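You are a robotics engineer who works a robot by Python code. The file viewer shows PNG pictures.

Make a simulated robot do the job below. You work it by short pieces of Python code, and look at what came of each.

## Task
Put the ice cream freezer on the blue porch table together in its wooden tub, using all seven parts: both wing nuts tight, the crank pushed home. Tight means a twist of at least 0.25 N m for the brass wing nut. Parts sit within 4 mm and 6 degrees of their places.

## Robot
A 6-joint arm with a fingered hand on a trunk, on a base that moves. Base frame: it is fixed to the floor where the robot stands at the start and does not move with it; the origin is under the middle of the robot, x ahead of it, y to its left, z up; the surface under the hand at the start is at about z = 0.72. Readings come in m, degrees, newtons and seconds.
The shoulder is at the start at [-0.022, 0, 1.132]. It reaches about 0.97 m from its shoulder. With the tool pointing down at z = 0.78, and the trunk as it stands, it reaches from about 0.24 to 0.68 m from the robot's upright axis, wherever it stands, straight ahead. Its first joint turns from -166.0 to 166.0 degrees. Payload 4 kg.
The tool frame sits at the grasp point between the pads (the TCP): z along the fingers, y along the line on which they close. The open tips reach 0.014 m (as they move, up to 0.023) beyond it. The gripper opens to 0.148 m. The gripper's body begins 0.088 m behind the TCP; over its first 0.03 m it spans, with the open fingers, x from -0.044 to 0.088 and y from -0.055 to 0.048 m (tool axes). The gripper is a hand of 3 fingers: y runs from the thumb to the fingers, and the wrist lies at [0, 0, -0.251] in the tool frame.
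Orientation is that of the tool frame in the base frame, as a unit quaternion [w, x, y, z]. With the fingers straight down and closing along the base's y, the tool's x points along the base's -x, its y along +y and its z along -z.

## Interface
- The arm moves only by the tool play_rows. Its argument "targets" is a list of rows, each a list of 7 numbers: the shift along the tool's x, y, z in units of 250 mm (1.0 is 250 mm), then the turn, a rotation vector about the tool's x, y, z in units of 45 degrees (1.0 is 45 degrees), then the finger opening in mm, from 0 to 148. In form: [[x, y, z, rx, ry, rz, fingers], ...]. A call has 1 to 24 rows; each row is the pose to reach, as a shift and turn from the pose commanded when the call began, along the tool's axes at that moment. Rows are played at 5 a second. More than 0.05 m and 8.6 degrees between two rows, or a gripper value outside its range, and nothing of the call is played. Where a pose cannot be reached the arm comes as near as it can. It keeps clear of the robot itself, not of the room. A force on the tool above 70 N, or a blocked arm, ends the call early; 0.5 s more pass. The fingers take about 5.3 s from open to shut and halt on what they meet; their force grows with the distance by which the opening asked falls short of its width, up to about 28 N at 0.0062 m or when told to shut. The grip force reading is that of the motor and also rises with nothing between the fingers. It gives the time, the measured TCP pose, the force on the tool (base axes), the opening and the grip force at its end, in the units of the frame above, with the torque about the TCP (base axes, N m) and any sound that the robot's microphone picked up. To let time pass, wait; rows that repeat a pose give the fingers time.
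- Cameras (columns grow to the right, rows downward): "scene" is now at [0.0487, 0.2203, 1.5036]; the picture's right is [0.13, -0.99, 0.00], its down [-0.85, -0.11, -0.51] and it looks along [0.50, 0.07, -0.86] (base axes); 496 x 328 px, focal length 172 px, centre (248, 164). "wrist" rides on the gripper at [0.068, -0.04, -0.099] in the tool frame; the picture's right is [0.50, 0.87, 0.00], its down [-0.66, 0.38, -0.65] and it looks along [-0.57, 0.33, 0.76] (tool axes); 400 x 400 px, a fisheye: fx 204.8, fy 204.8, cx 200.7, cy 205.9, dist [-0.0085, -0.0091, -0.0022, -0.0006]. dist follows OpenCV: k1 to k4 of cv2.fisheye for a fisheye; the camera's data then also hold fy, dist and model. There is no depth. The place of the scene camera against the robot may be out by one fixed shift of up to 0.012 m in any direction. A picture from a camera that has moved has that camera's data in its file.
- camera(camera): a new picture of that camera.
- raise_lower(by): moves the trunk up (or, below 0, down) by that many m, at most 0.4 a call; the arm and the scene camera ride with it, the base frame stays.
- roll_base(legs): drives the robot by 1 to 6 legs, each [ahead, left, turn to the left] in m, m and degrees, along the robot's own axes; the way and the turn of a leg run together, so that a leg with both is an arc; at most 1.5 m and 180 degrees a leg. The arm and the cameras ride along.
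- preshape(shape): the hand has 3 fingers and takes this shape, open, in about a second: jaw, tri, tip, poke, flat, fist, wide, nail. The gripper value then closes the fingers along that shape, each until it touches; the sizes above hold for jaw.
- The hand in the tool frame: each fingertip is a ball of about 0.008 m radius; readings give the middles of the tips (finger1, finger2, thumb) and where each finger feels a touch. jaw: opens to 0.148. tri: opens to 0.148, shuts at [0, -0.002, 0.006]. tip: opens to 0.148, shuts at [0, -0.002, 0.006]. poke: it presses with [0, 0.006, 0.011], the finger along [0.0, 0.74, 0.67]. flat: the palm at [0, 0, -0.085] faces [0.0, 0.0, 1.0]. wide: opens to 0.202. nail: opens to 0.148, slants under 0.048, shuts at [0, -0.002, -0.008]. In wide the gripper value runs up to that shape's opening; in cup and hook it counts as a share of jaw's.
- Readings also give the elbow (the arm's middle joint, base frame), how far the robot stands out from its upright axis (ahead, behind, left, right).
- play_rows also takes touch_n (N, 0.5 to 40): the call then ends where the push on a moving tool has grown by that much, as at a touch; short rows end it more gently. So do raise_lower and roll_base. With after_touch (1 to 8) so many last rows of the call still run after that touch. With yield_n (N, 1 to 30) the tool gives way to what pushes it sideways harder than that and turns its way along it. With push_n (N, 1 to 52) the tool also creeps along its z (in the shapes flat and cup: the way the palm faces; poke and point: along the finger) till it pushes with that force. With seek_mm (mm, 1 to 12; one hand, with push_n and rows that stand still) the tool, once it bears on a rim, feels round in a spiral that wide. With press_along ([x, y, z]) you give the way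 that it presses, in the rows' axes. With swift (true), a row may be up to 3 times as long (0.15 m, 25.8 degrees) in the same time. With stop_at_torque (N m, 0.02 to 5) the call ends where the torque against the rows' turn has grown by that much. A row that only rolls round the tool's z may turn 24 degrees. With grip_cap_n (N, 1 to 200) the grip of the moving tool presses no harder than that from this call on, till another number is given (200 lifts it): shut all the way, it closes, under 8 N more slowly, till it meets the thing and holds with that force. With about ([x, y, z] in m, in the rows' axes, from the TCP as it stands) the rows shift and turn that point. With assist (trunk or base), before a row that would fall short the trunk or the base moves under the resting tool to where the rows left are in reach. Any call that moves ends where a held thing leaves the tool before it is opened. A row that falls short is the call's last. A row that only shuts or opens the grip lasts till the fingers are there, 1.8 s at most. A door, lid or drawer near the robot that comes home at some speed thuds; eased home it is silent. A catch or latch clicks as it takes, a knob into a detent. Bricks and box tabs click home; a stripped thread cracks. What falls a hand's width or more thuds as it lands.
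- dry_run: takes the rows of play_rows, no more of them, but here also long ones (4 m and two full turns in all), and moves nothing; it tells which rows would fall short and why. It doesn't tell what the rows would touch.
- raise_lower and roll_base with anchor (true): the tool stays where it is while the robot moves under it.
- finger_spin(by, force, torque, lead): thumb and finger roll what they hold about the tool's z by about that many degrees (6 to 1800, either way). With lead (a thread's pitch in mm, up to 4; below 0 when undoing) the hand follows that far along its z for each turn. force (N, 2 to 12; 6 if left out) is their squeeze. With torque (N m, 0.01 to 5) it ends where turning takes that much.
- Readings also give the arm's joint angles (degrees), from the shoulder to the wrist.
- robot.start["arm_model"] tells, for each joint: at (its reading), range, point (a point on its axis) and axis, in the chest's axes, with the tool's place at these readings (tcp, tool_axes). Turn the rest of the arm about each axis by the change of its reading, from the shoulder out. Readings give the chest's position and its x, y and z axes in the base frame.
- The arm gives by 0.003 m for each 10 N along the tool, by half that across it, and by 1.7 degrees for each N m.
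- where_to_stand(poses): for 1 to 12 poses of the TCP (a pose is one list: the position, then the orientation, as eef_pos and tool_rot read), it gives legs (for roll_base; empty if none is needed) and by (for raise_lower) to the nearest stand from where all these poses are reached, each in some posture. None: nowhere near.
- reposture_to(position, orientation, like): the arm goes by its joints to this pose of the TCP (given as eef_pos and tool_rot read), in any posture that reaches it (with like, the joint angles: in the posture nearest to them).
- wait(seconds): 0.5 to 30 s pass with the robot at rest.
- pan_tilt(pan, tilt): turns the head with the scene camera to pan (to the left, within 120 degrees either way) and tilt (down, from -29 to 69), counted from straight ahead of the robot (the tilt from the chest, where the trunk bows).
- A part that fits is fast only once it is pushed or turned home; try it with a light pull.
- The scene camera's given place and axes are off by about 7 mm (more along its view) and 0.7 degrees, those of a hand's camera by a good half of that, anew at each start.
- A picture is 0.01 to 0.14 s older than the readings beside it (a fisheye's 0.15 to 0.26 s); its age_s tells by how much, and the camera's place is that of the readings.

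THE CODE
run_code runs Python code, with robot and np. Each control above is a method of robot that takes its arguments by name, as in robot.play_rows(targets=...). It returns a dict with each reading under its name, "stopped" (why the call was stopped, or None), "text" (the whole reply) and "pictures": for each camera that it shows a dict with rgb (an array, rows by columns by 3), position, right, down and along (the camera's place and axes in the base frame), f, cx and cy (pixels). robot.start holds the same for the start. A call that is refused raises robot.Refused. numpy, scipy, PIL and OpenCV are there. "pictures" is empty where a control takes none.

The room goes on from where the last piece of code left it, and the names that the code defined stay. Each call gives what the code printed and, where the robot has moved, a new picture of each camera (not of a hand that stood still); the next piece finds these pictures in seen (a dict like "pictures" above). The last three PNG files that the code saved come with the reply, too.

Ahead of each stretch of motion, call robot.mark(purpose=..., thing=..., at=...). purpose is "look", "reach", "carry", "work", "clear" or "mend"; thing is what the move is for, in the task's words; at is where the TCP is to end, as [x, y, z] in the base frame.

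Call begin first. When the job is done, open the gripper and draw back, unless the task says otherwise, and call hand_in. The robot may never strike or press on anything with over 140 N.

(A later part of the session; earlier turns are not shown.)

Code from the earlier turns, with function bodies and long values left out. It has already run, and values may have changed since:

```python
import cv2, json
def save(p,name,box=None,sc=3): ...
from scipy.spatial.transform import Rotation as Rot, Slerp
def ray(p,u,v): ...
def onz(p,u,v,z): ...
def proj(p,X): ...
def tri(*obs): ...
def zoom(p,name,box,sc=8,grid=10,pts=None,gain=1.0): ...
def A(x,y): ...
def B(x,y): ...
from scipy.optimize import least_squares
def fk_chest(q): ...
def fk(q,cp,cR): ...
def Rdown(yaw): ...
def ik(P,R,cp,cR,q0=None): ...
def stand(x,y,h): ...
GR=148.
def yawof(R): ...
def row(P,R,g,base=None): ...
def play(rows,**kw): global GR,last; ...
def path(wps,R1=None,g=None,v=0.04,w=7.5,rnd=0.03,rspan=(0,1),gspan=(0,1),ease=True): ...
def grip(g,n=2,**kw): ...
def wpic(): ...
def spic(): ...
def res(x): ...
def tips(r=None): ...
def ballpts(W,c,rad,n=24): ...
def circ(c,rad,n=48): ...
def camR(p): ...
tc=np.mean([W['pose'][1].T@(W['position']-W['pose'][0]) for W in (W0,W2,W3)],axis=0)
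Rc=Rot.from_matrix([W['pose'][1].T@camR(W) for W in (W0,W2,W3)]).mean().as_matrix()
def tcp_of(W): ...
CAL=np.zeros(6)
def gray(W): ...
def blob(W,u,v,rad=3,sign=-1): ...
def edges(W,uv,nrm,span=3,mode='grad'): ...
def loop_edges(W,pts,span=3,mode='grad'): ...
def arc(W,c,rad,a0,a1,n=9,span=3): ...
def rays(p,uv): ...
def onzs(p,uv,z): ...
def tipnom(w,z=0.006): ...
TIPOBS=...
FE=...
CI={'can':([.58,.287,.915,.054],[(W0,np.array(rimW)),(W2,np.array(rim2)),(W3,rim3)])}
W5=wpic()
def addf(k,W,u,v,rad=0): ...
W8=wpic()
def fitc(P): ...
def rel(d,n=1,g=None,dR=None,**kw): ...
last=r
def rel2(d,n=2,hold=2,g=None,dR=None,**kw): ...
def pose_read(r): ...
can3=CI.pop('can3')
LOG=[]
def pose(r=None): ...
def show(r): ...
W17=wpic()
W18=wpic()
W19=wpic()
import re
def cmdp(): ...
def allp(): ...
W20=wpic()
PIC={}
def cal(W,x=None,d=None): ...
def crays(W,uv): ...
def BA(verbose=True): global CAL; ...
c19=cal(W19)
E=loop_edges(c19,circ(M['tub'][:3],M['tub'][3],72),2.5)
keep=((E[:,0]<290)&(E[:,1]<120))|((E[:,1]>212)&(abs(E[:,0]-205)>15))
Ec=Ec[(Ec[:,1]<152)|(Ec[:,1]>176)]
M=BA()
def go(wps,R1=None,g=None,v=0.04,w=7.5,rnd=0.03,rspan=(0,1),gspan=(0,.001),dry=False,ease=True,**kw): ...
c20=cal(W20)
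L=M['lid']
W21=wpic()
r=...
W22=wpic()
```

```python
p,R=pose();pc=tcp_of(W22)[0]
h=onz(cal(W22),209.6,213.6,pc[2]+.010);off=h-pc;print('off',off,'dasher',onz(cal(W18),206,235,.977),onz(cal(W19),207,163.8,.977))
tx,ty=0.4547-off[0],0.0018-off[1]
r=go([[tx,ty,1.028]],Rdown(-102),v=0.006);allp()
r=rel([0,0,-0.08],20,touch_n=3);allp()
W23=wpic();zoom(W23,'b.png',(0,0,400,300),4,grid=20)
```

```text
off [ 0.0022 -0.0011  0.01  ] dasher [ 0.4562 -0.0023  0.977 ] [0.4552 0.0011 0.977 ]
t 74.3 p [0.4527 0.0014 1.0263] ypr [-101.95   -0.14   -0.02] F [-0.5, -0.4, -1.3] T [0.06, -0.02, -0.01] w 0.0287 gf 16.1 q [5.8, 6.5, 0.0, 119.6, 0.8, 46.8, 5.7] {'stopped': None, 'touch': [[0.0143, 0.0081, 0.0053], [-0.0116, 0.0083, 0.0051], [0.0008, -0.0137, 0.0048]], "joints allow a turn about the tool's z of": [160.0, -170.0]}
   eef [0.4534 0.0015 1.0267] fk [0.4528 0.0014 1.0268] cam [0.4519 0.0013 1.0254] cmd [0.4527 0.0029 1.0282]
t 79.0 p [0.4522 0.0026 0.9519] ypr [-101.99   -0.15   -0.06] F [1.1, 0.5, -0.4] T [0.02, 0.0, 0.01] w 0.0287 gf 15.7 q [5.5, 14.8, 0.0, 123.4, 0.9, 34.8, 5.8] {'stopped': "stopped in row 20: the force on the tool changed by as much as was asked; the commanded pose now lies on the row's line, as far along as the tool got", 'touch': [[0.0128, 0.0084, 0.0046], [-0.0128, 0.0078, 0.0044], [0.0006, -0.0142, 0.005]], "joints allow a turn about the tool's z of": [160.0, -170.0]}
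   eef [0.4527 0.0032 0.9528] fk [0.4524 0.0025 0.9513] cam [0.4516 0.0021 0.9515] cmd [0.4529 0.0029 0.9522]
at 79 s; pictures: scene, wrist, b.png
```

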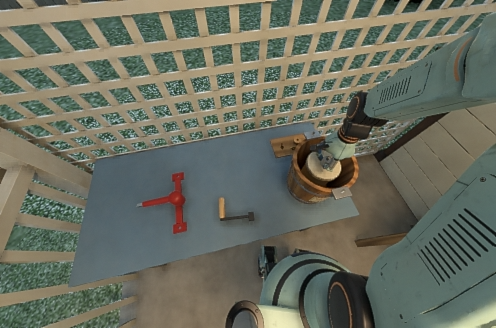

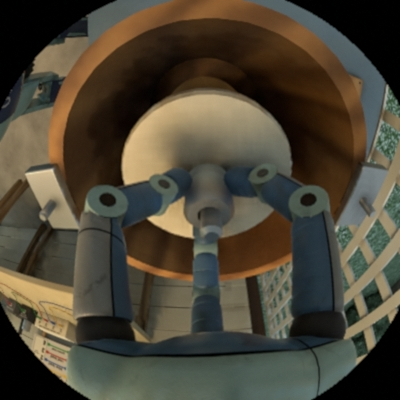

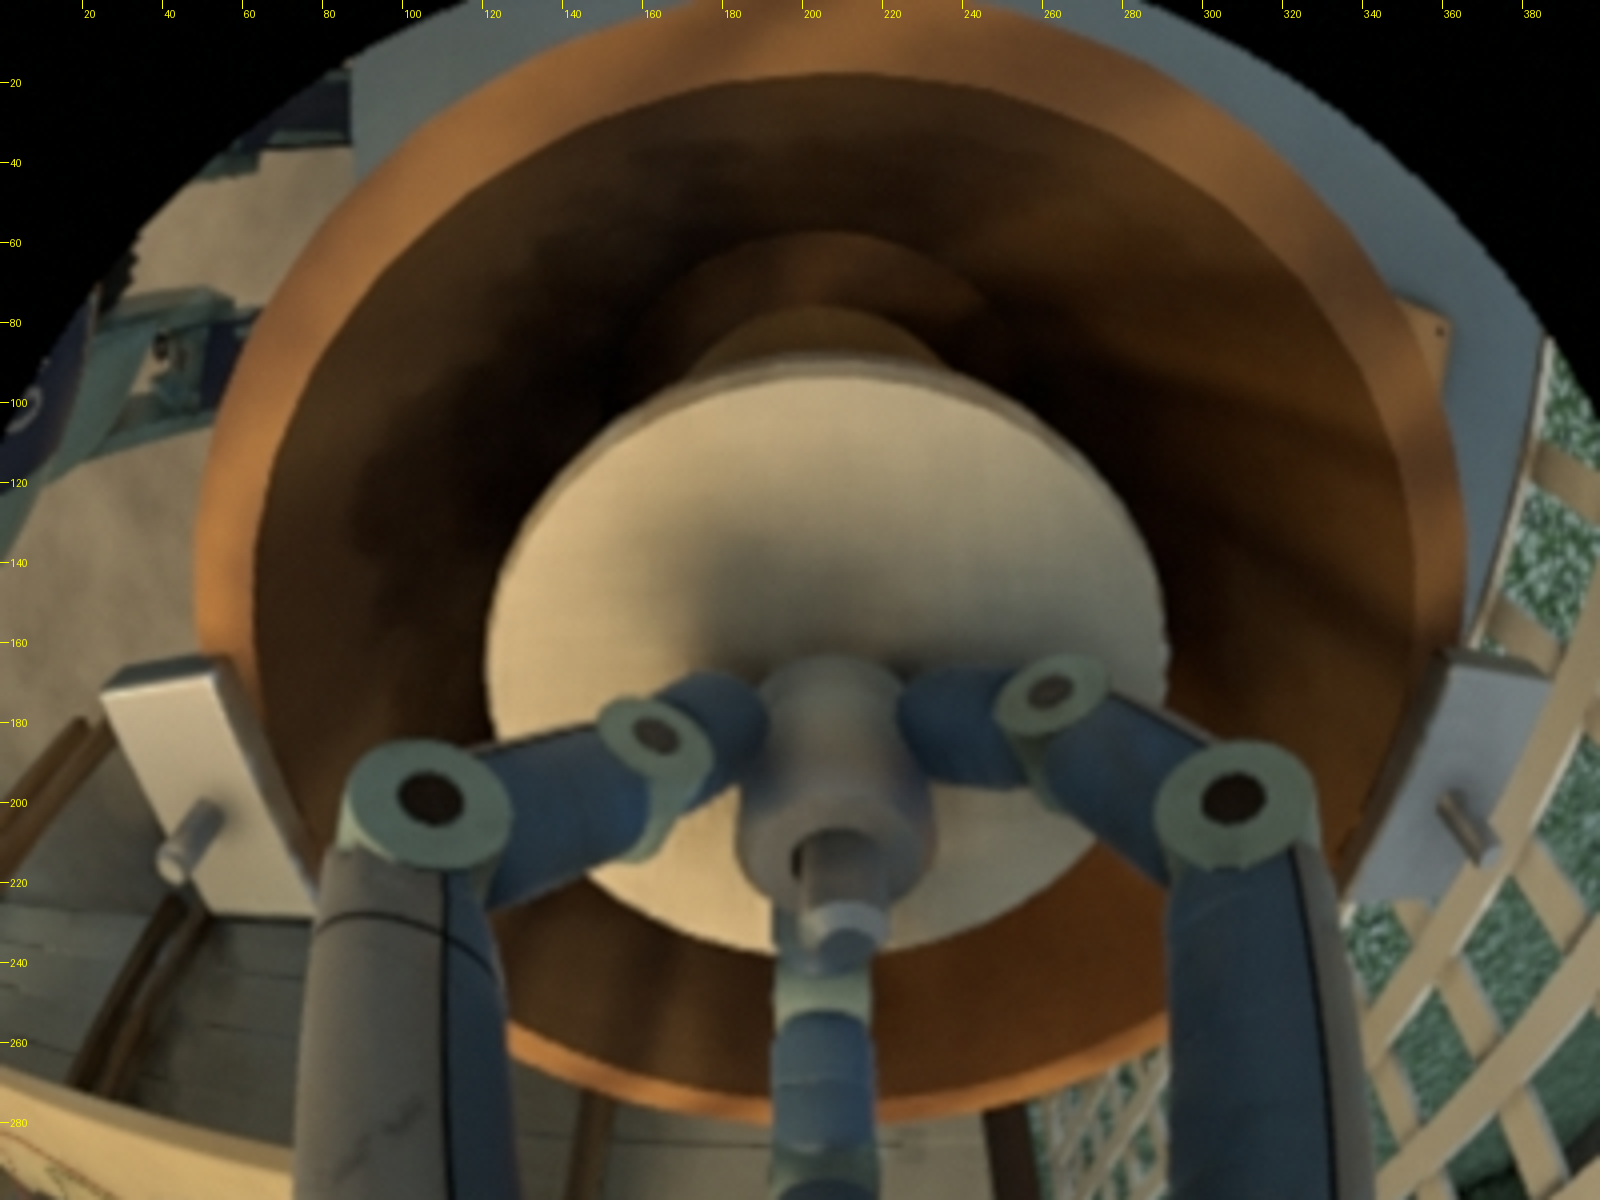

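```python
r=rel2([0.0007,0,-0.003],2)
if r['mean force'][2]>2:
    robot.mark(purpose="clear",thing="lid",at=[0.454,0.003,1.03])
    grip(60,1)
    go([[0.454,0.003,1.03]],Rdown(-102),g=100,v=0.025)
    W24=wpic();zoom(cal(W24),'a.png',(0,0,400,300),4,grid=20,pts=circ([.4554,.0035,.928],.0622,36))
    Fc=(M['ffar']+M['fnear'])/2;print(Fc)
    robot.mark(purpose="reach",thing="gear frame",at=[Fc[0],Fc[1],0.76])
    go([[0.40,0.28,1.03],[Fc[0],Fc[1],0.90],[Fc[0],Fc[1],0.84]],Rdown(-102),g=100);allp()
    W25=wpic();zoom(cal(W25),'b.png',(0,0,400,300),4,grid=20,pts=[M['ffar'],M['fnear']])
```

```text
t 79.9 p [0.4532 0.0025 0.9511] ypr [-101.92   -0.21   -0.06] F [-2.2, -0.5, 4.1] T [0.01, 0.06, 0.03] w 0.0286 gf 16.2 q [5.5, 15.0, 0.0, 123.2, 0.9, 34.8, 5.8] {'stopped': None, 'mean force': [-1.51, -0.3, 4.83], 'touch': [[0.0129, 0.0083, 0.004], [-0.0124, 0.0063, 0.0049], [0.0006, -0.0148, 0.0053]], "joints allow a turn about the tool's z of": [160.0, -170.0]}
t 82.0 p [0.453  0.0026 0.9516] ypr [-101.95   -0.13    0.02] F [0.3, 0.4, -0.8] T [0.0, 0.01, -0.01] w 0.0609 gf 0.1 q [5.5, 14.8, 0.0, 123.3, 1.0, 34.8, 5.8] {'stopped': None, 'mean force': [0.13, -0.01, 0.58], "joints allow a turn about the tool's z of": [160.0, -180.0]}
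t 83.6 p [0.4534 0.0029 1.0306] ypr [-101.97   -0.17    0.05] F [0.3, 0.5, -0.6] T [0.0, -0.01, -0.03] w 0.0986 gf 0.0 q [5.6, 6.2, 0.0, 119.2, 0.7, 47.4, 6.0] {'stopped': None, "joints allow a turn about the tool's z of": [160.0, -170.0]}
[0.314  0.5939 0.7264]
t 88.0 p [0.3139 0.5952 0.8424] ypr [-102.01    0.07    0.02] F [-0.2, -0.6, 0.4] T [-0.02, -0.02, -0.01] w 0.0986 gf 0.1 q [-64.4, 54.3, 0.0, 75.7, -8.8, 47.1, 82.3] {'stopped': None, "joints allow a turn about the tool's z of": [90.0, -250.0]}
   eef [0.3142 0.5944 0.8423] fk [0.3144 0.5961 0.8425] cam [0.313  0.5951 0.8423] cmd [0.3144 0.5942 0.8418]
at 88 s; pictures: scene, wrist, a.png, b.png
```

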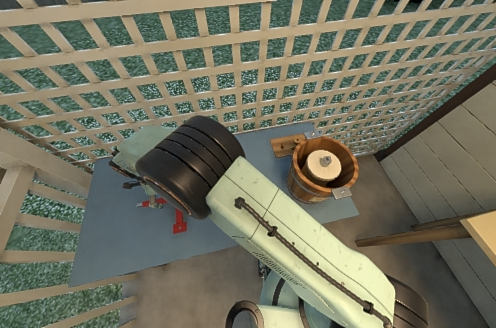

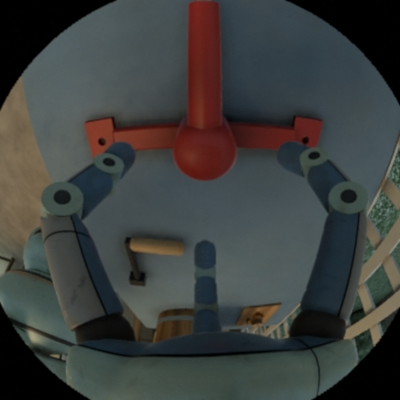

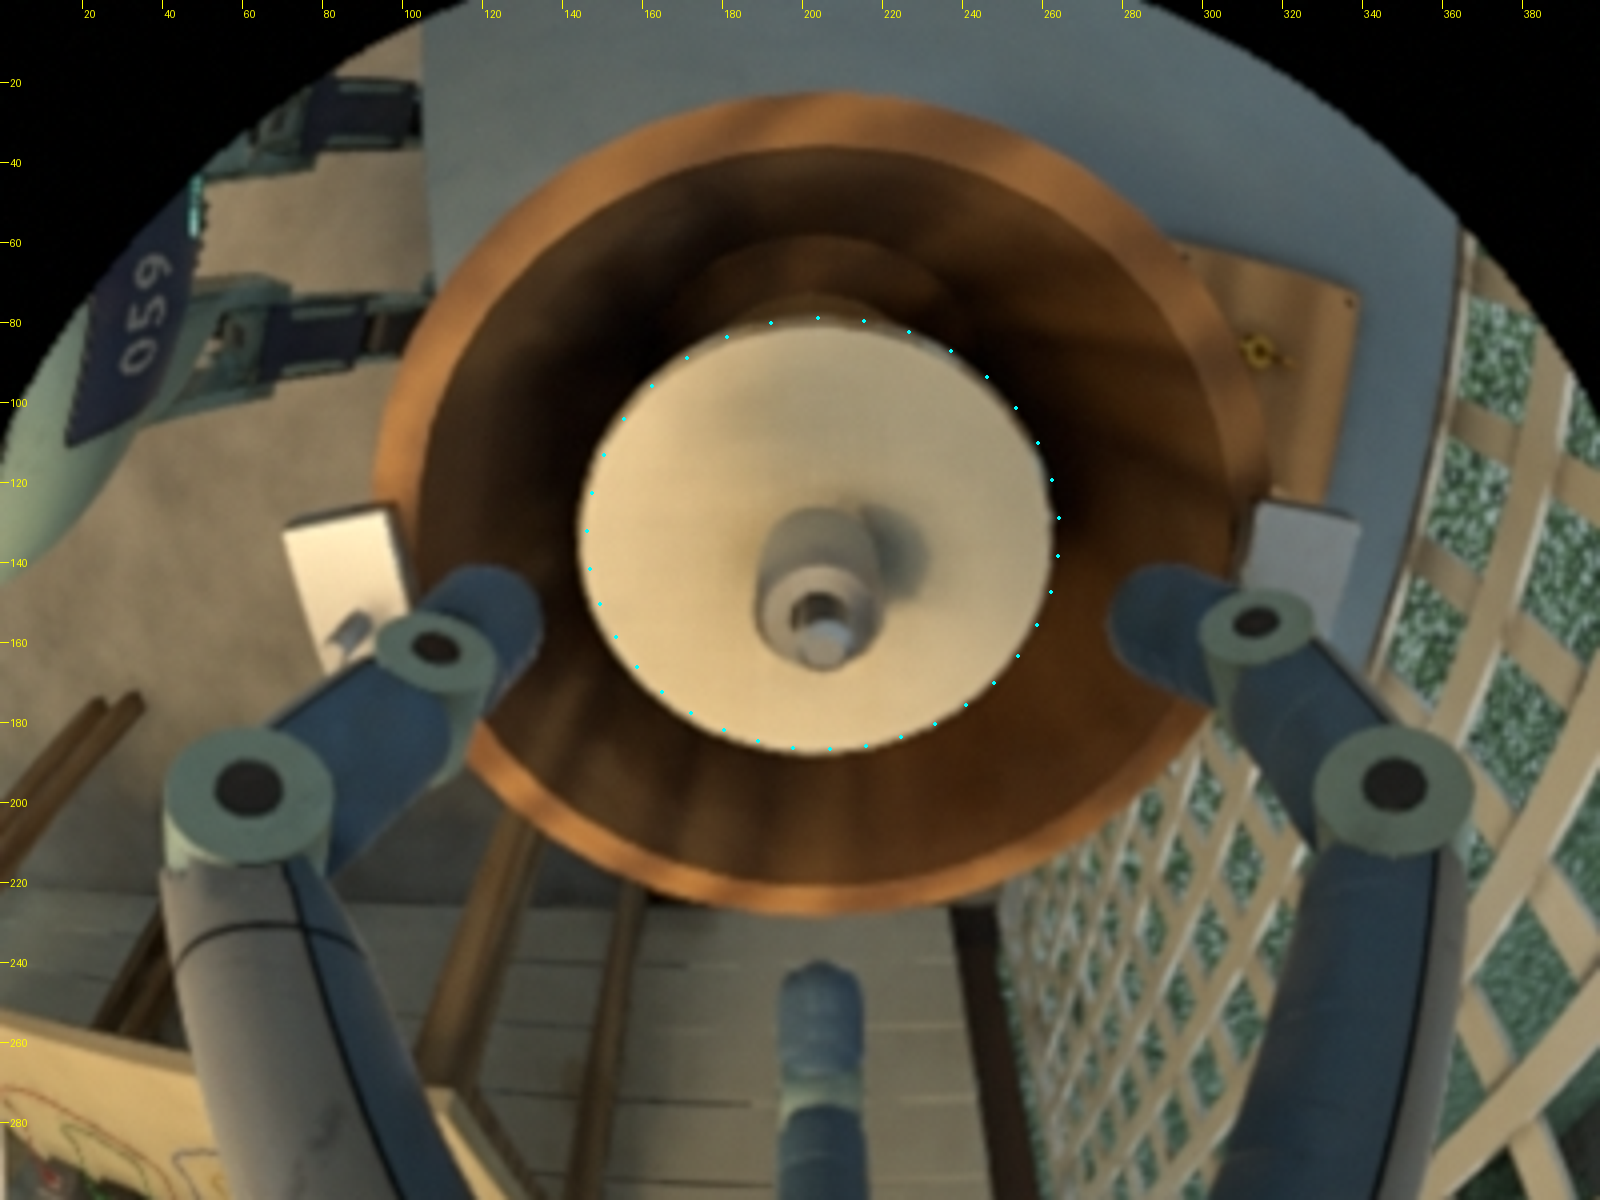

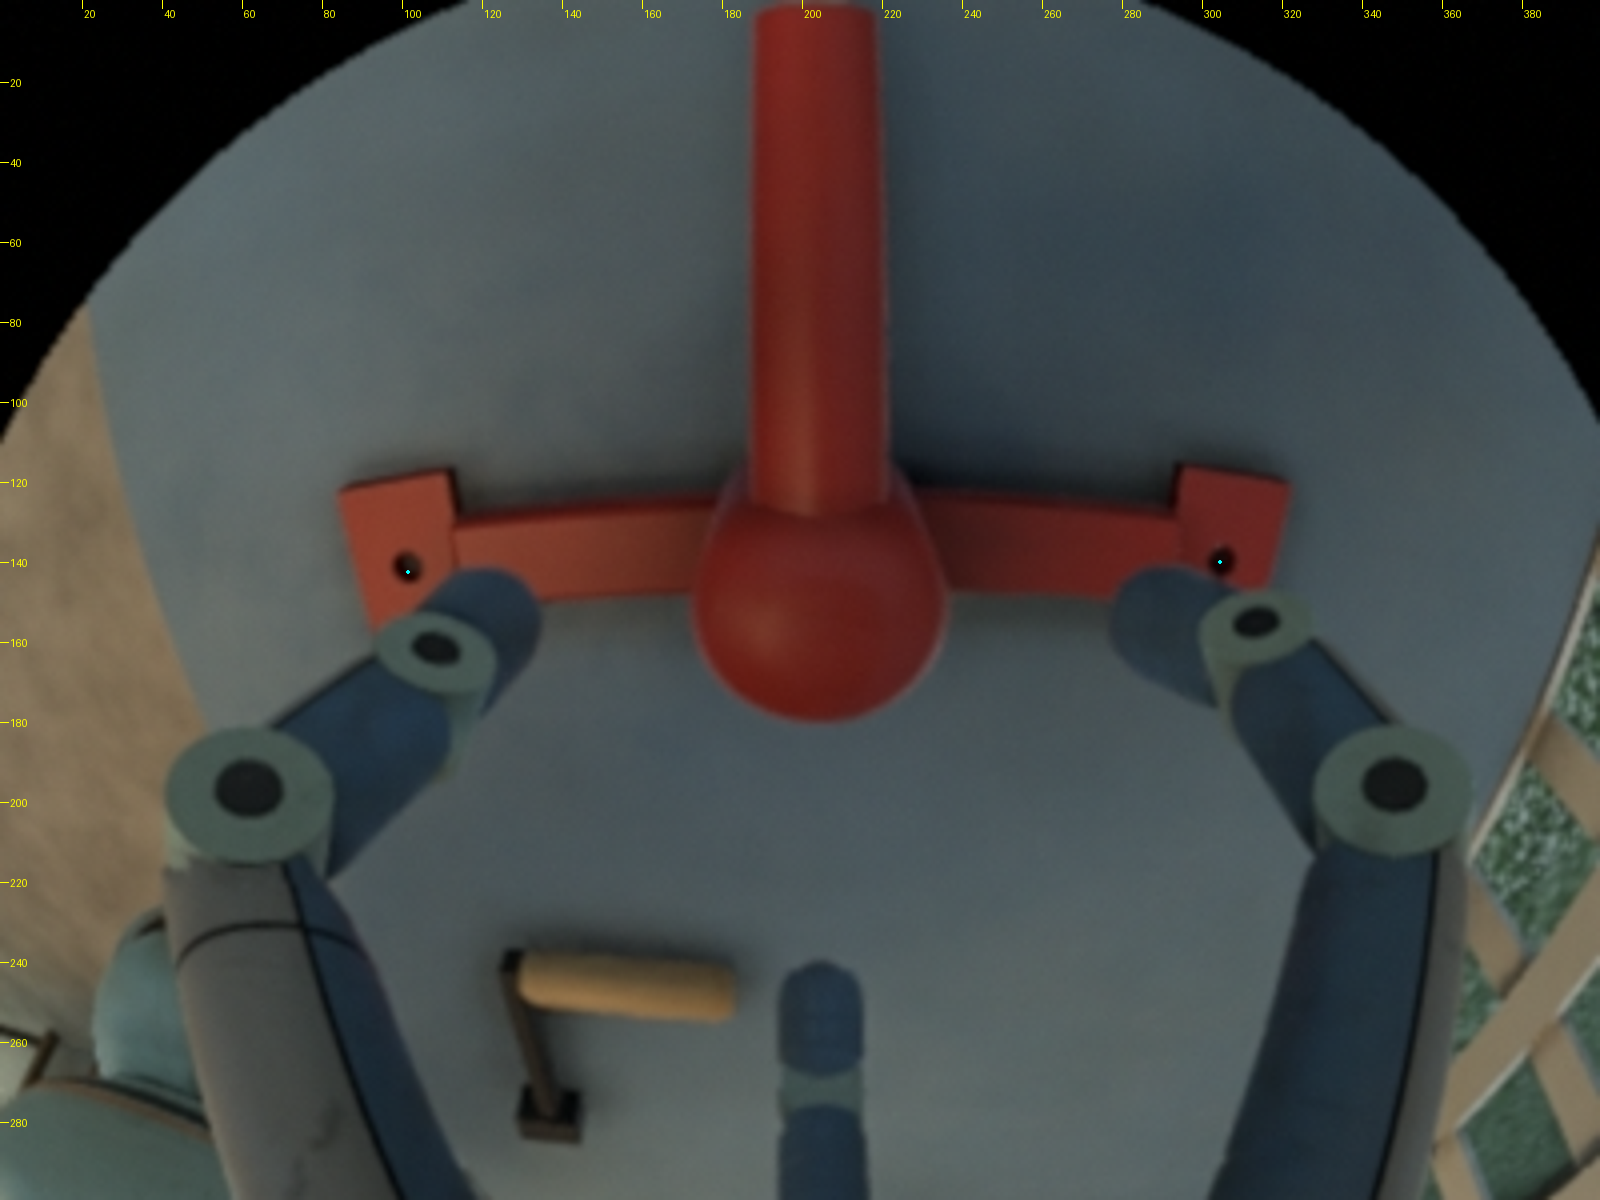

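```python
addf('ffar',W25,304.8,139.8);addf('fnear',W25,101.3,141.2)
M=BA(['ffar','fnear','studN','studF','tub'])
Fc=(M['ffar']+M['fnear'])/2;d=M['ffar']-M['fnear'];print(Fc,np.linalg.norm(d),np.degrees(np.arctan2(d[1],d[0])))
c25=cal(W25)
def onaxis(W,u,v,xy):
    o,d=ray(W,u,v);t=((np.array(xy)-o[:2])@d[:2])/(d[:2]@d[:2]);return o+t*d,t
print(onaxis(c25,204.3,151,Fc[:2]))
P=np.vstack([circ([*Fc[:2],z],.03,24) for z in(.726,.75,.77)])
zoom(c25,'a.png',(150,90,260,200),8,pts=P);zoom(cal(W5),'b.png',(340,90,400,190),10,pts=P,gain=1.4);zoom(cal(W8),'c.png',(280,50,400,180),9,gain=1.4)
```

```text
cal mm [-3.6537 -1.8627  1.2945] deg [0.3258 0.0779 0.236 ] sd [0.3881 0.6015 0.6913] [0.0761 0.0813 0.0619] pic rms [0.447  0.396  0.4239 0.8596 1.0007 1.2115]
ffar [0.4295 0.6332 0.7257] sd [0.7 0.7 1.2] [0.2 0.1 0.2 0.1 0.3 0.2 0.1]
fnear [0.1979 0.556  0.7258] sd [0.8 0.7 1.4] [0.2 0.2 0.7 0.1]
studN [ 0.3401 -0.0345  0.9678] sd [0.6 0.7 1.3] [0.2 0.7 0.4 0.2]
studF [0.5711 0.0418 0.9669] sd [0.5 0.4 0.9] [0.4 0.5 1.1 0.7 0.6 0.5]
tub [0.4554 0.0035 0.9441 0.1172] 0.12
[0.3137 0.5946 0.7257] 0.2441180174430841 18.442055053886666
(array([0.3134, 0.5945, 0.7695]), np.float64(0.188900808833122))
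at 88 s; pictures: a.png, b.png, c.png
```

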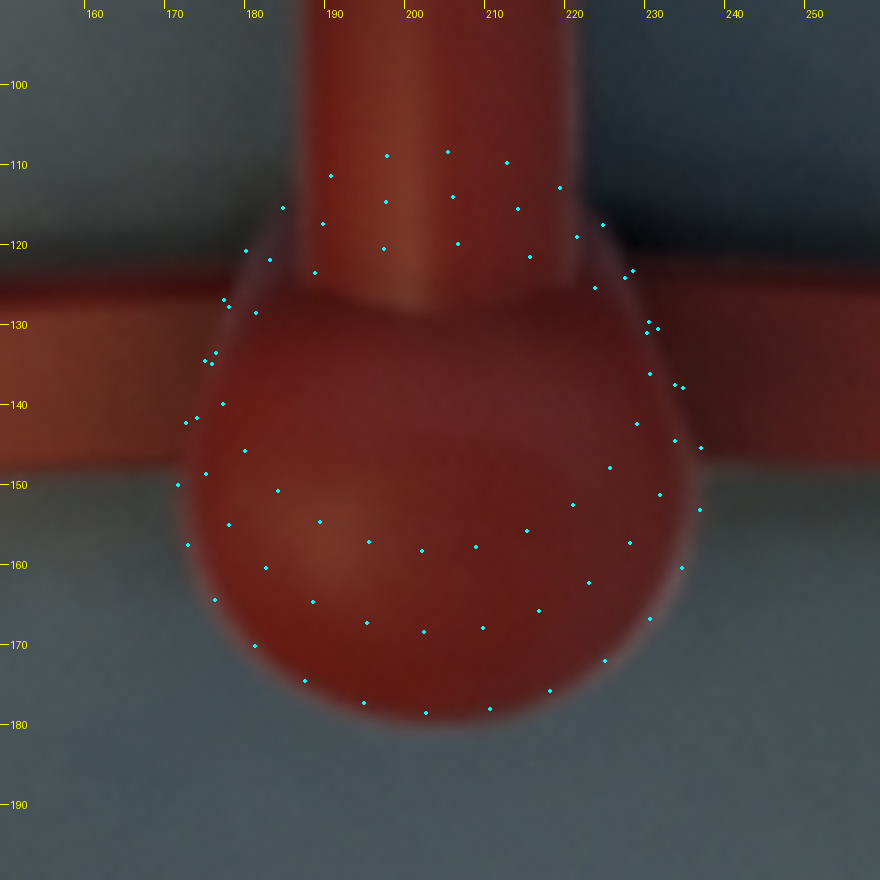

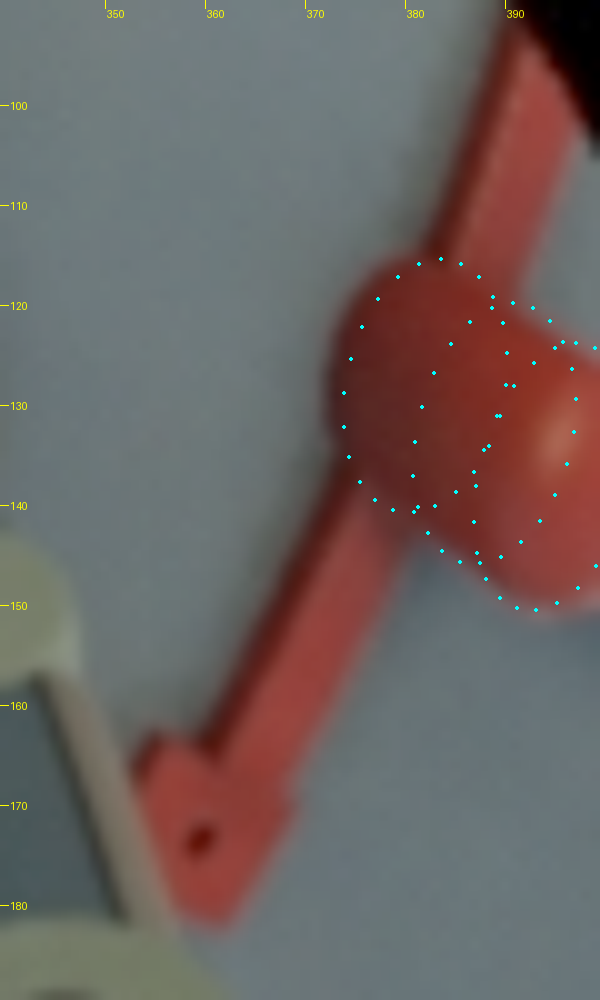

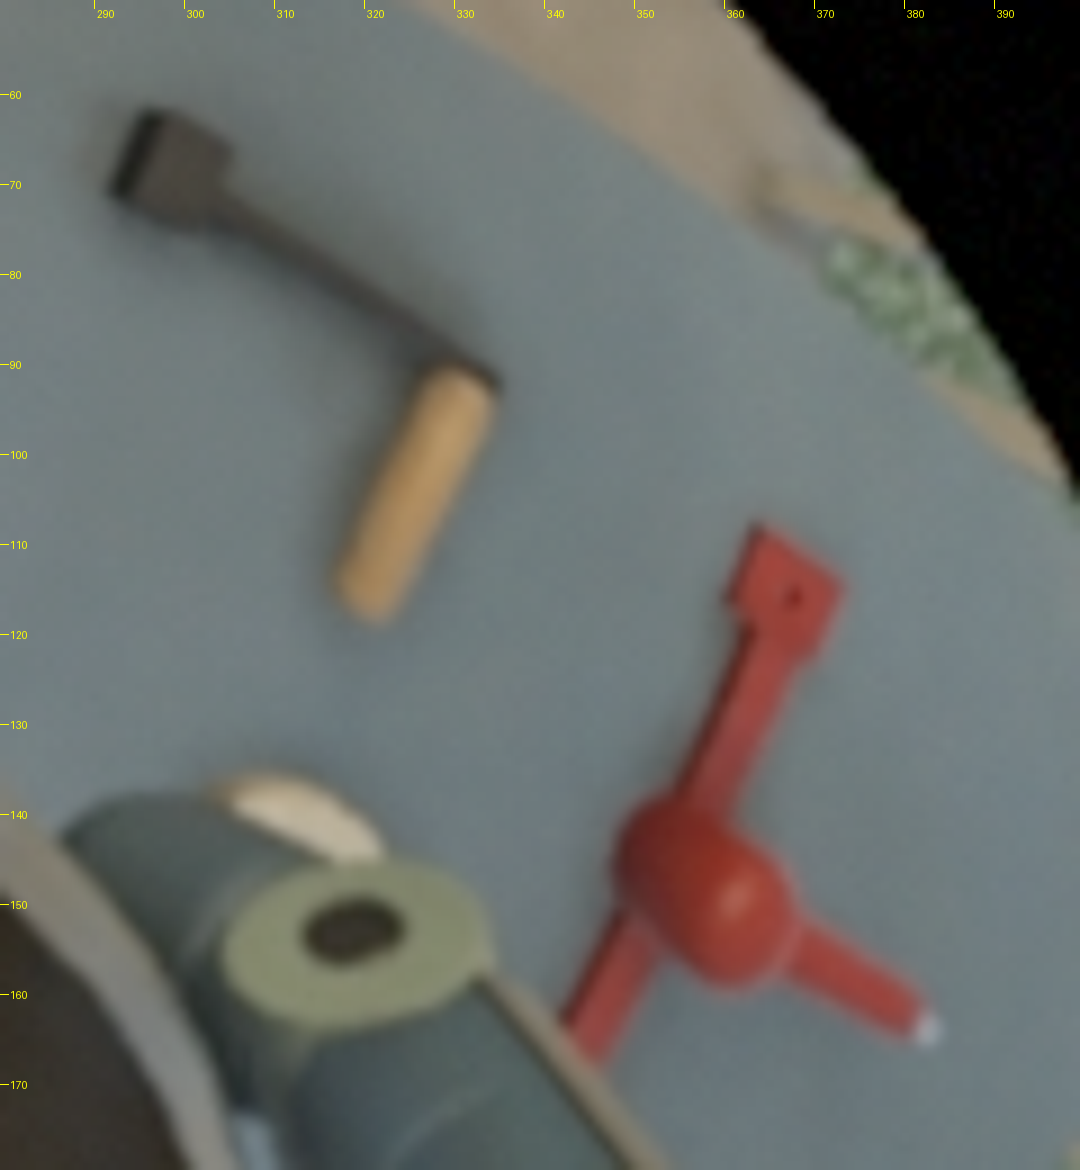

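```python
r=go([[Fc[0],Fc[1],0.757]],Rdown(-101.6),v=0.018);allp()
r=grip(40,2,grip_cap_n=200);print(r['fingertips'])
W26=wpic()
robot.mark(purpose="carry",thing="gear frame",at=[0.4555,0.0036,0.99])
r=go([[Fc[0],Fc[1],0.81]],Rdown(-101.6),v=0.012)
W27=wpic()
zoom(W26,'a.png',(0,0,400,300),4,grid=20);zoom(W27,'b.png',(0,0,400,300),4,grid=20)
```

```text
t 89.6 p [0.3125 0.5957 0.757 ] ypr [-101.55   -0.05   -0.17] F [0.5, 0.2, -0.4] T [0.02, -0.04, 0.02] w 0.0986 gf 0.0 q [-63.6, 63.7, 0.0, 72.3, -9.6, 41.3, 82.2] {'stopped': None, "joints allow a turn about the tool's z of": [90.0, -250.0]}
   eef [0.3123 0.5966 0.7575] fk [0.3127 0.5956 0.7568] cam [0.3126 0.595  0.7565] cmd [0.3141 0.5952 0.7572]
t 91.4 p [0.3121 0.5951 0.7558] ypr [-101.56   -0.03   -0.09] F [-1.5, 0.3, 0.3] T [0.07, -0.03, -0.01] w 0.0524 gf 27.9 q [-63.6, 63.8, 0.0, 72.4, -9.7, 41.1, 82.3] {'stopped': None, 'mean force': [-0.38, -0.21, 0.11], 'touch': [[0.025, 0.0146, 0.0044], [-0.0255, 0.0161, 0.0048], [0.0003, -0.0275, 0.0045]], "joints allow a turn about the tool's z of": [90.0, -250.0]}
[[0.0304, 0.0175, 0.0052], [-0.0303, 0.0172, 0.0059], [-0.0003, -0.0327, 0.0042]]
t 93.3 p [0.3143 0.5947 0.8097] ypr [-101.56   -0.13   -0.03] F [-0.5, -0.5, -12.7] T [-0.15, -0.03, -0.02] w 0.0524 gf 27.5 q [-64.0, 57.5, 0.0, 75.2, -9.2, 44.6, 82.0] {'stopped': None, 'touch': [[0.0246, 0.0154, 0.0044], [-0.0247, 0.0168, 0.005], [0.0005, -0.0271, 0.0051]], "joints allow a turn about the tool's z of": [90.0, -250.0]}
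at 93 s; pictures: scene, wrist, a.png, b.png
```

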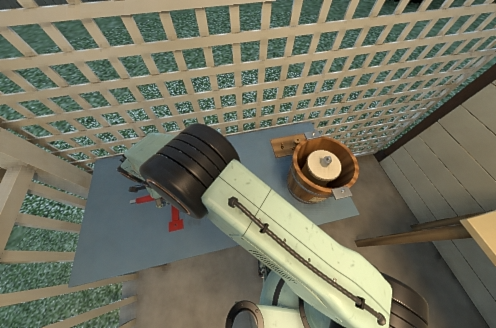

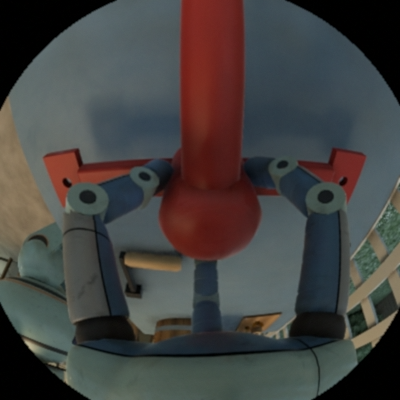

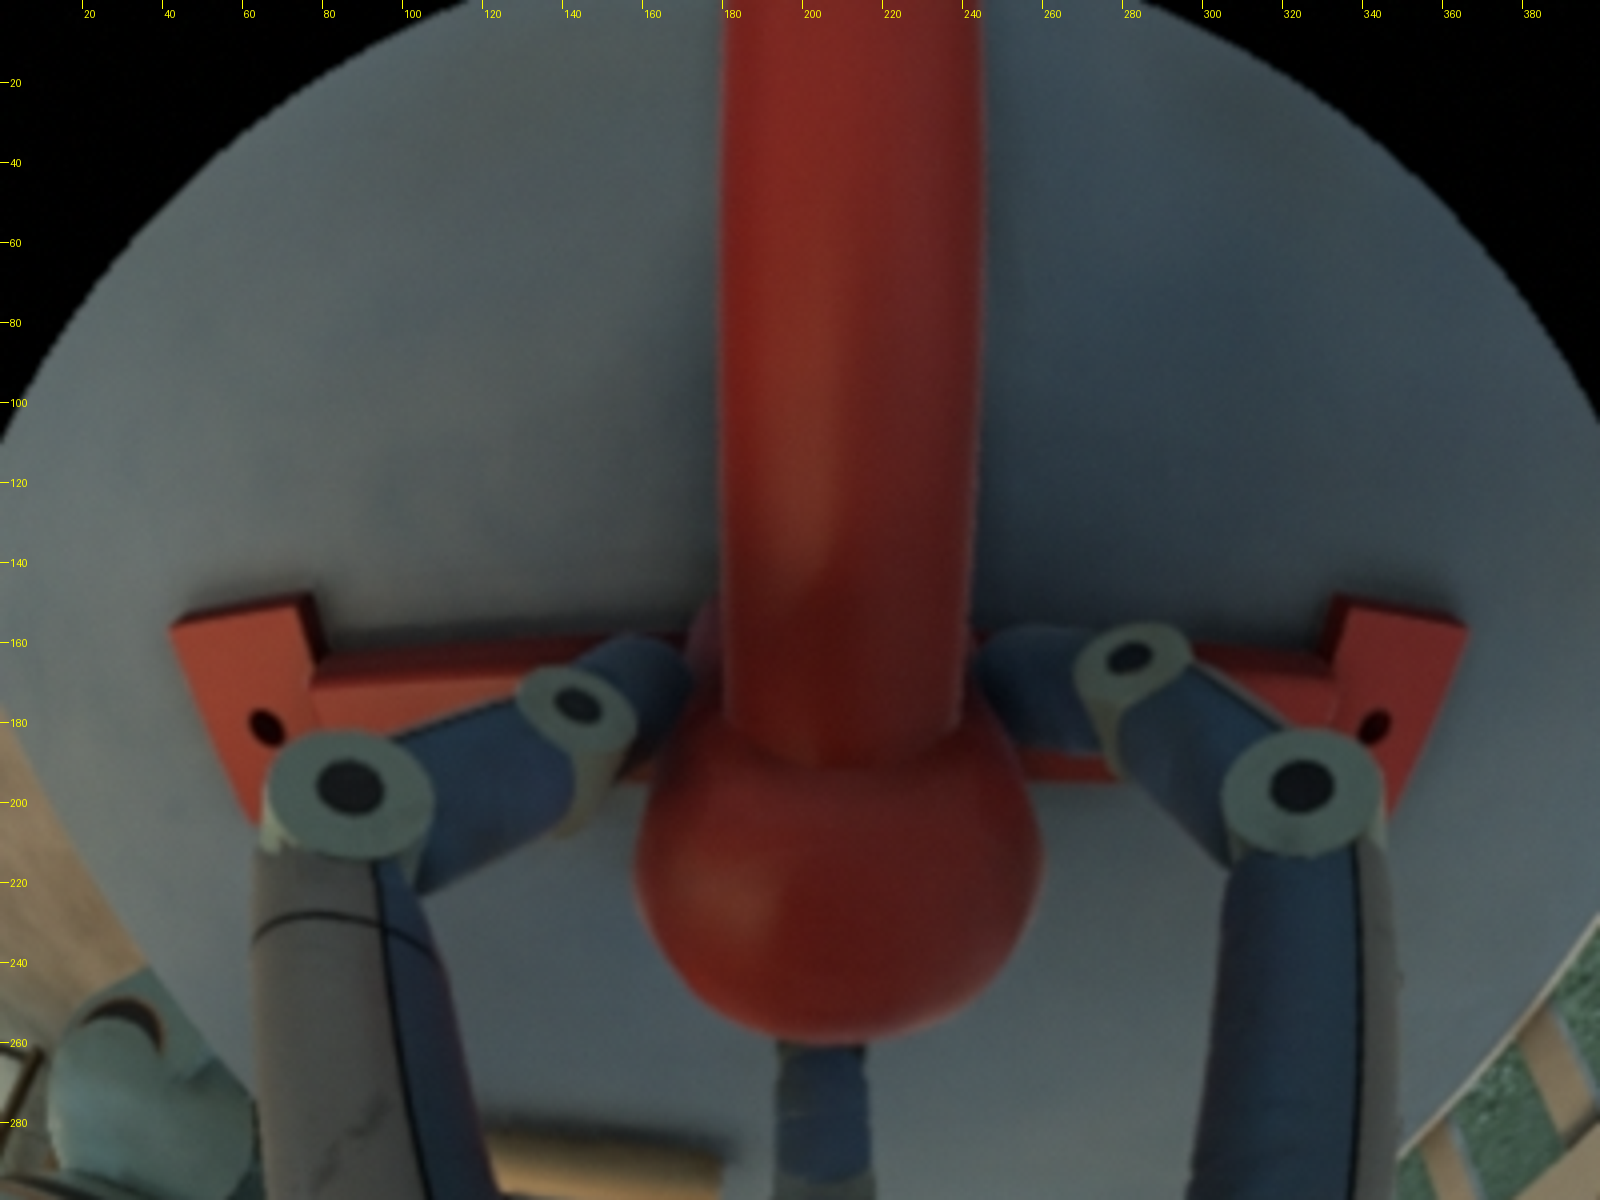

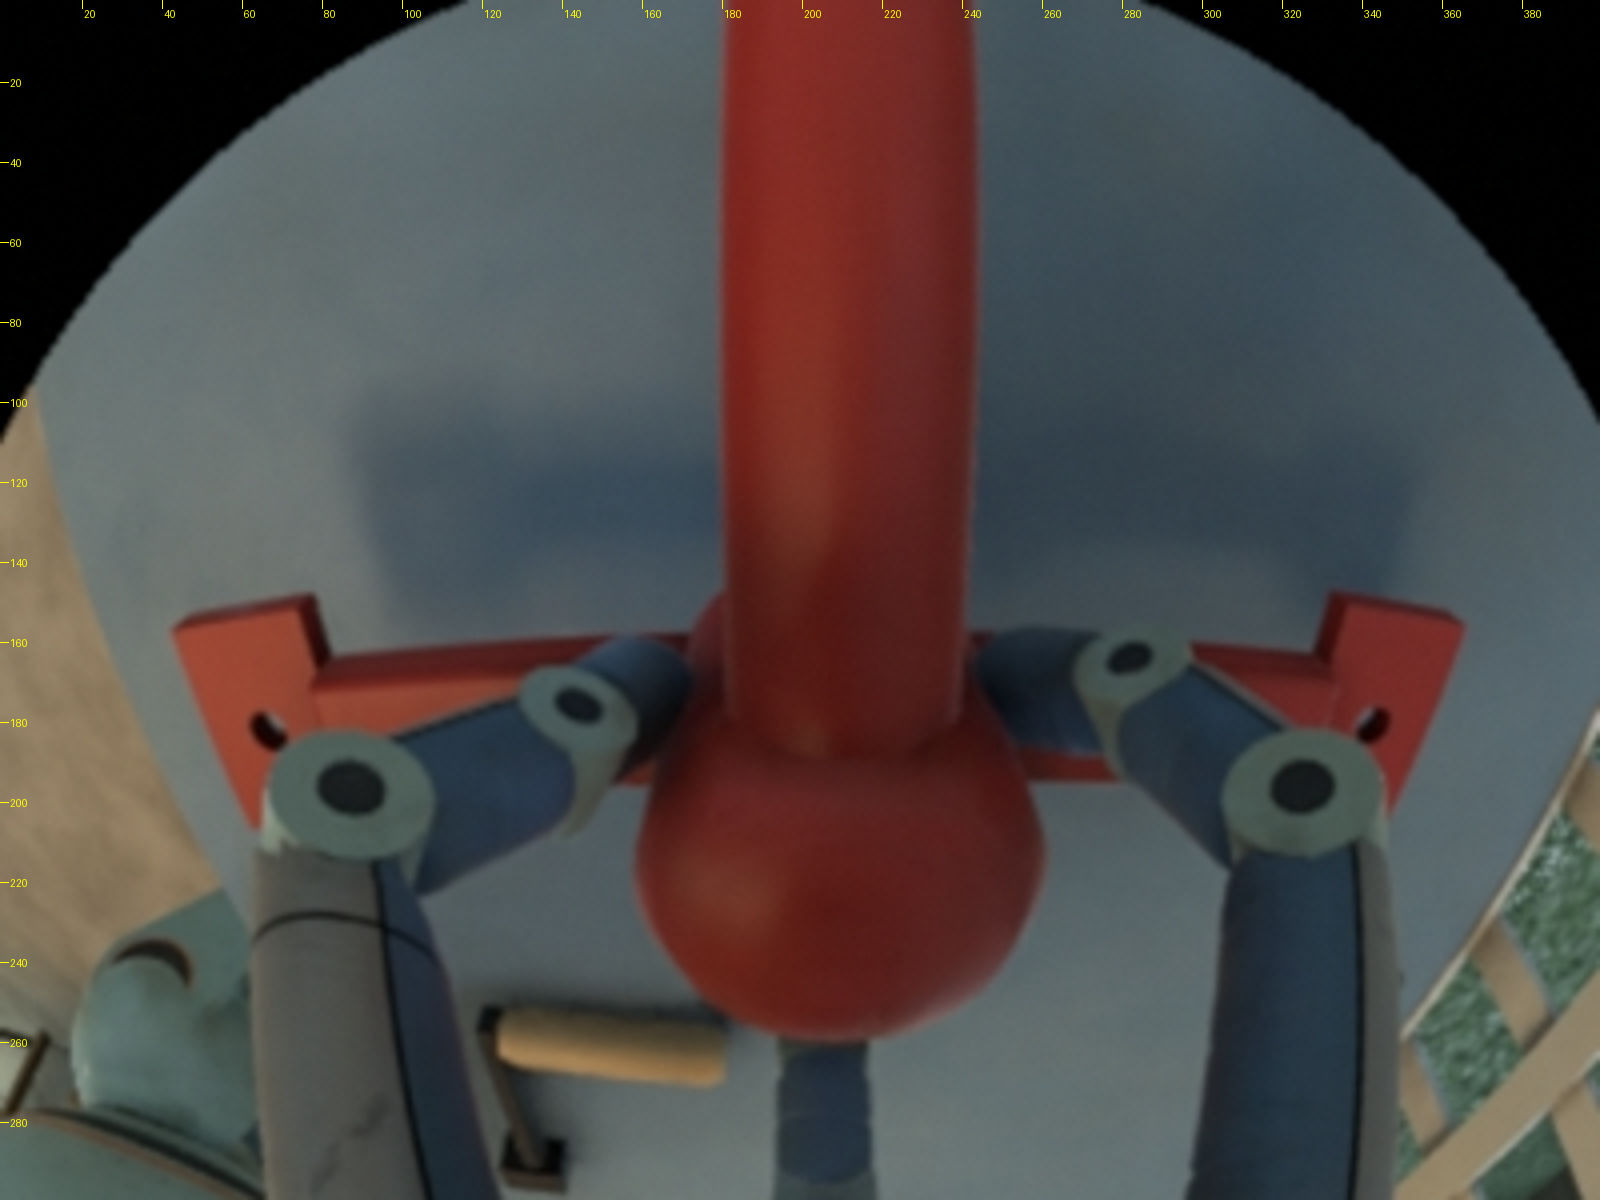

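```python
SC=(M['studN']+M['studF'])/2
r=go([[0.35,0.53,0.92],[0.43,0.27,1.07],[SC[0],SC[1],1.065],[SC[0]-.0012,SC[1],1.035]],Rdown(-101.7),v=0.033,rnd=.015);allp()
W28=wpic();S28=spic()
zoom(cal(W28),'a.png',(30,125,130,225),10,pts=[M['studN'],M['pN1']]);zoom(cal(W28),'b.png',(280,125,380,225),10,pts=[M['studF'],M['pF1']]);zoom(S28,'c.png',(270,90,400,220),8)
```

```text
t 96.3 p [0.4144 0.318  1.0382] ypr [-101.53    0.03   -0.12] F [0.0, 0.3, -13.3] T [-0.17, -0.04, -0.01] w 0.0524 gf 28.1 q [-39.1, 13.9, 0.0, 108.5, -5.6, 52.2, 53.8] {'stopped': None, 'touch': [[0.0251, 0.0156, 0.0053], [-0.0254, 0.0165, 0.0056], [0.0, -0.0271, 0.0052]], "joints allow a turn about the tool's z of": [110.0, -220.0]}
t 99.0 p [0.4534 0.0017 1.032 ] ypr [-101.76    0.26    0.14] F [-0.5, -0.1, -12.3] T [-0.18, -0.01, -0.01] w 0.0525 gf 27.8 q [6.1, 6.0, 0.0, 119.2, 1.4, 47.4, 4.8] {'stopped': None, 'touch': [[0.0248, 0.0153, 0.0065], [-0.025, 0.0162, 0.0049], [0.0003, -0.0267, 0.0056]], "joints allow a turn about the tool's z of": [160.0, -170.0]}
   eef [0.4536 0.0006 1.0328] fk [0.4534 0.0029 1.0323] cam [0.4531 0.0018 1.031 ] cmd [0.4531 0.002  1.0319]
at 99 s; pictures: scene, wrist, a.png, b.png, c.png
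```

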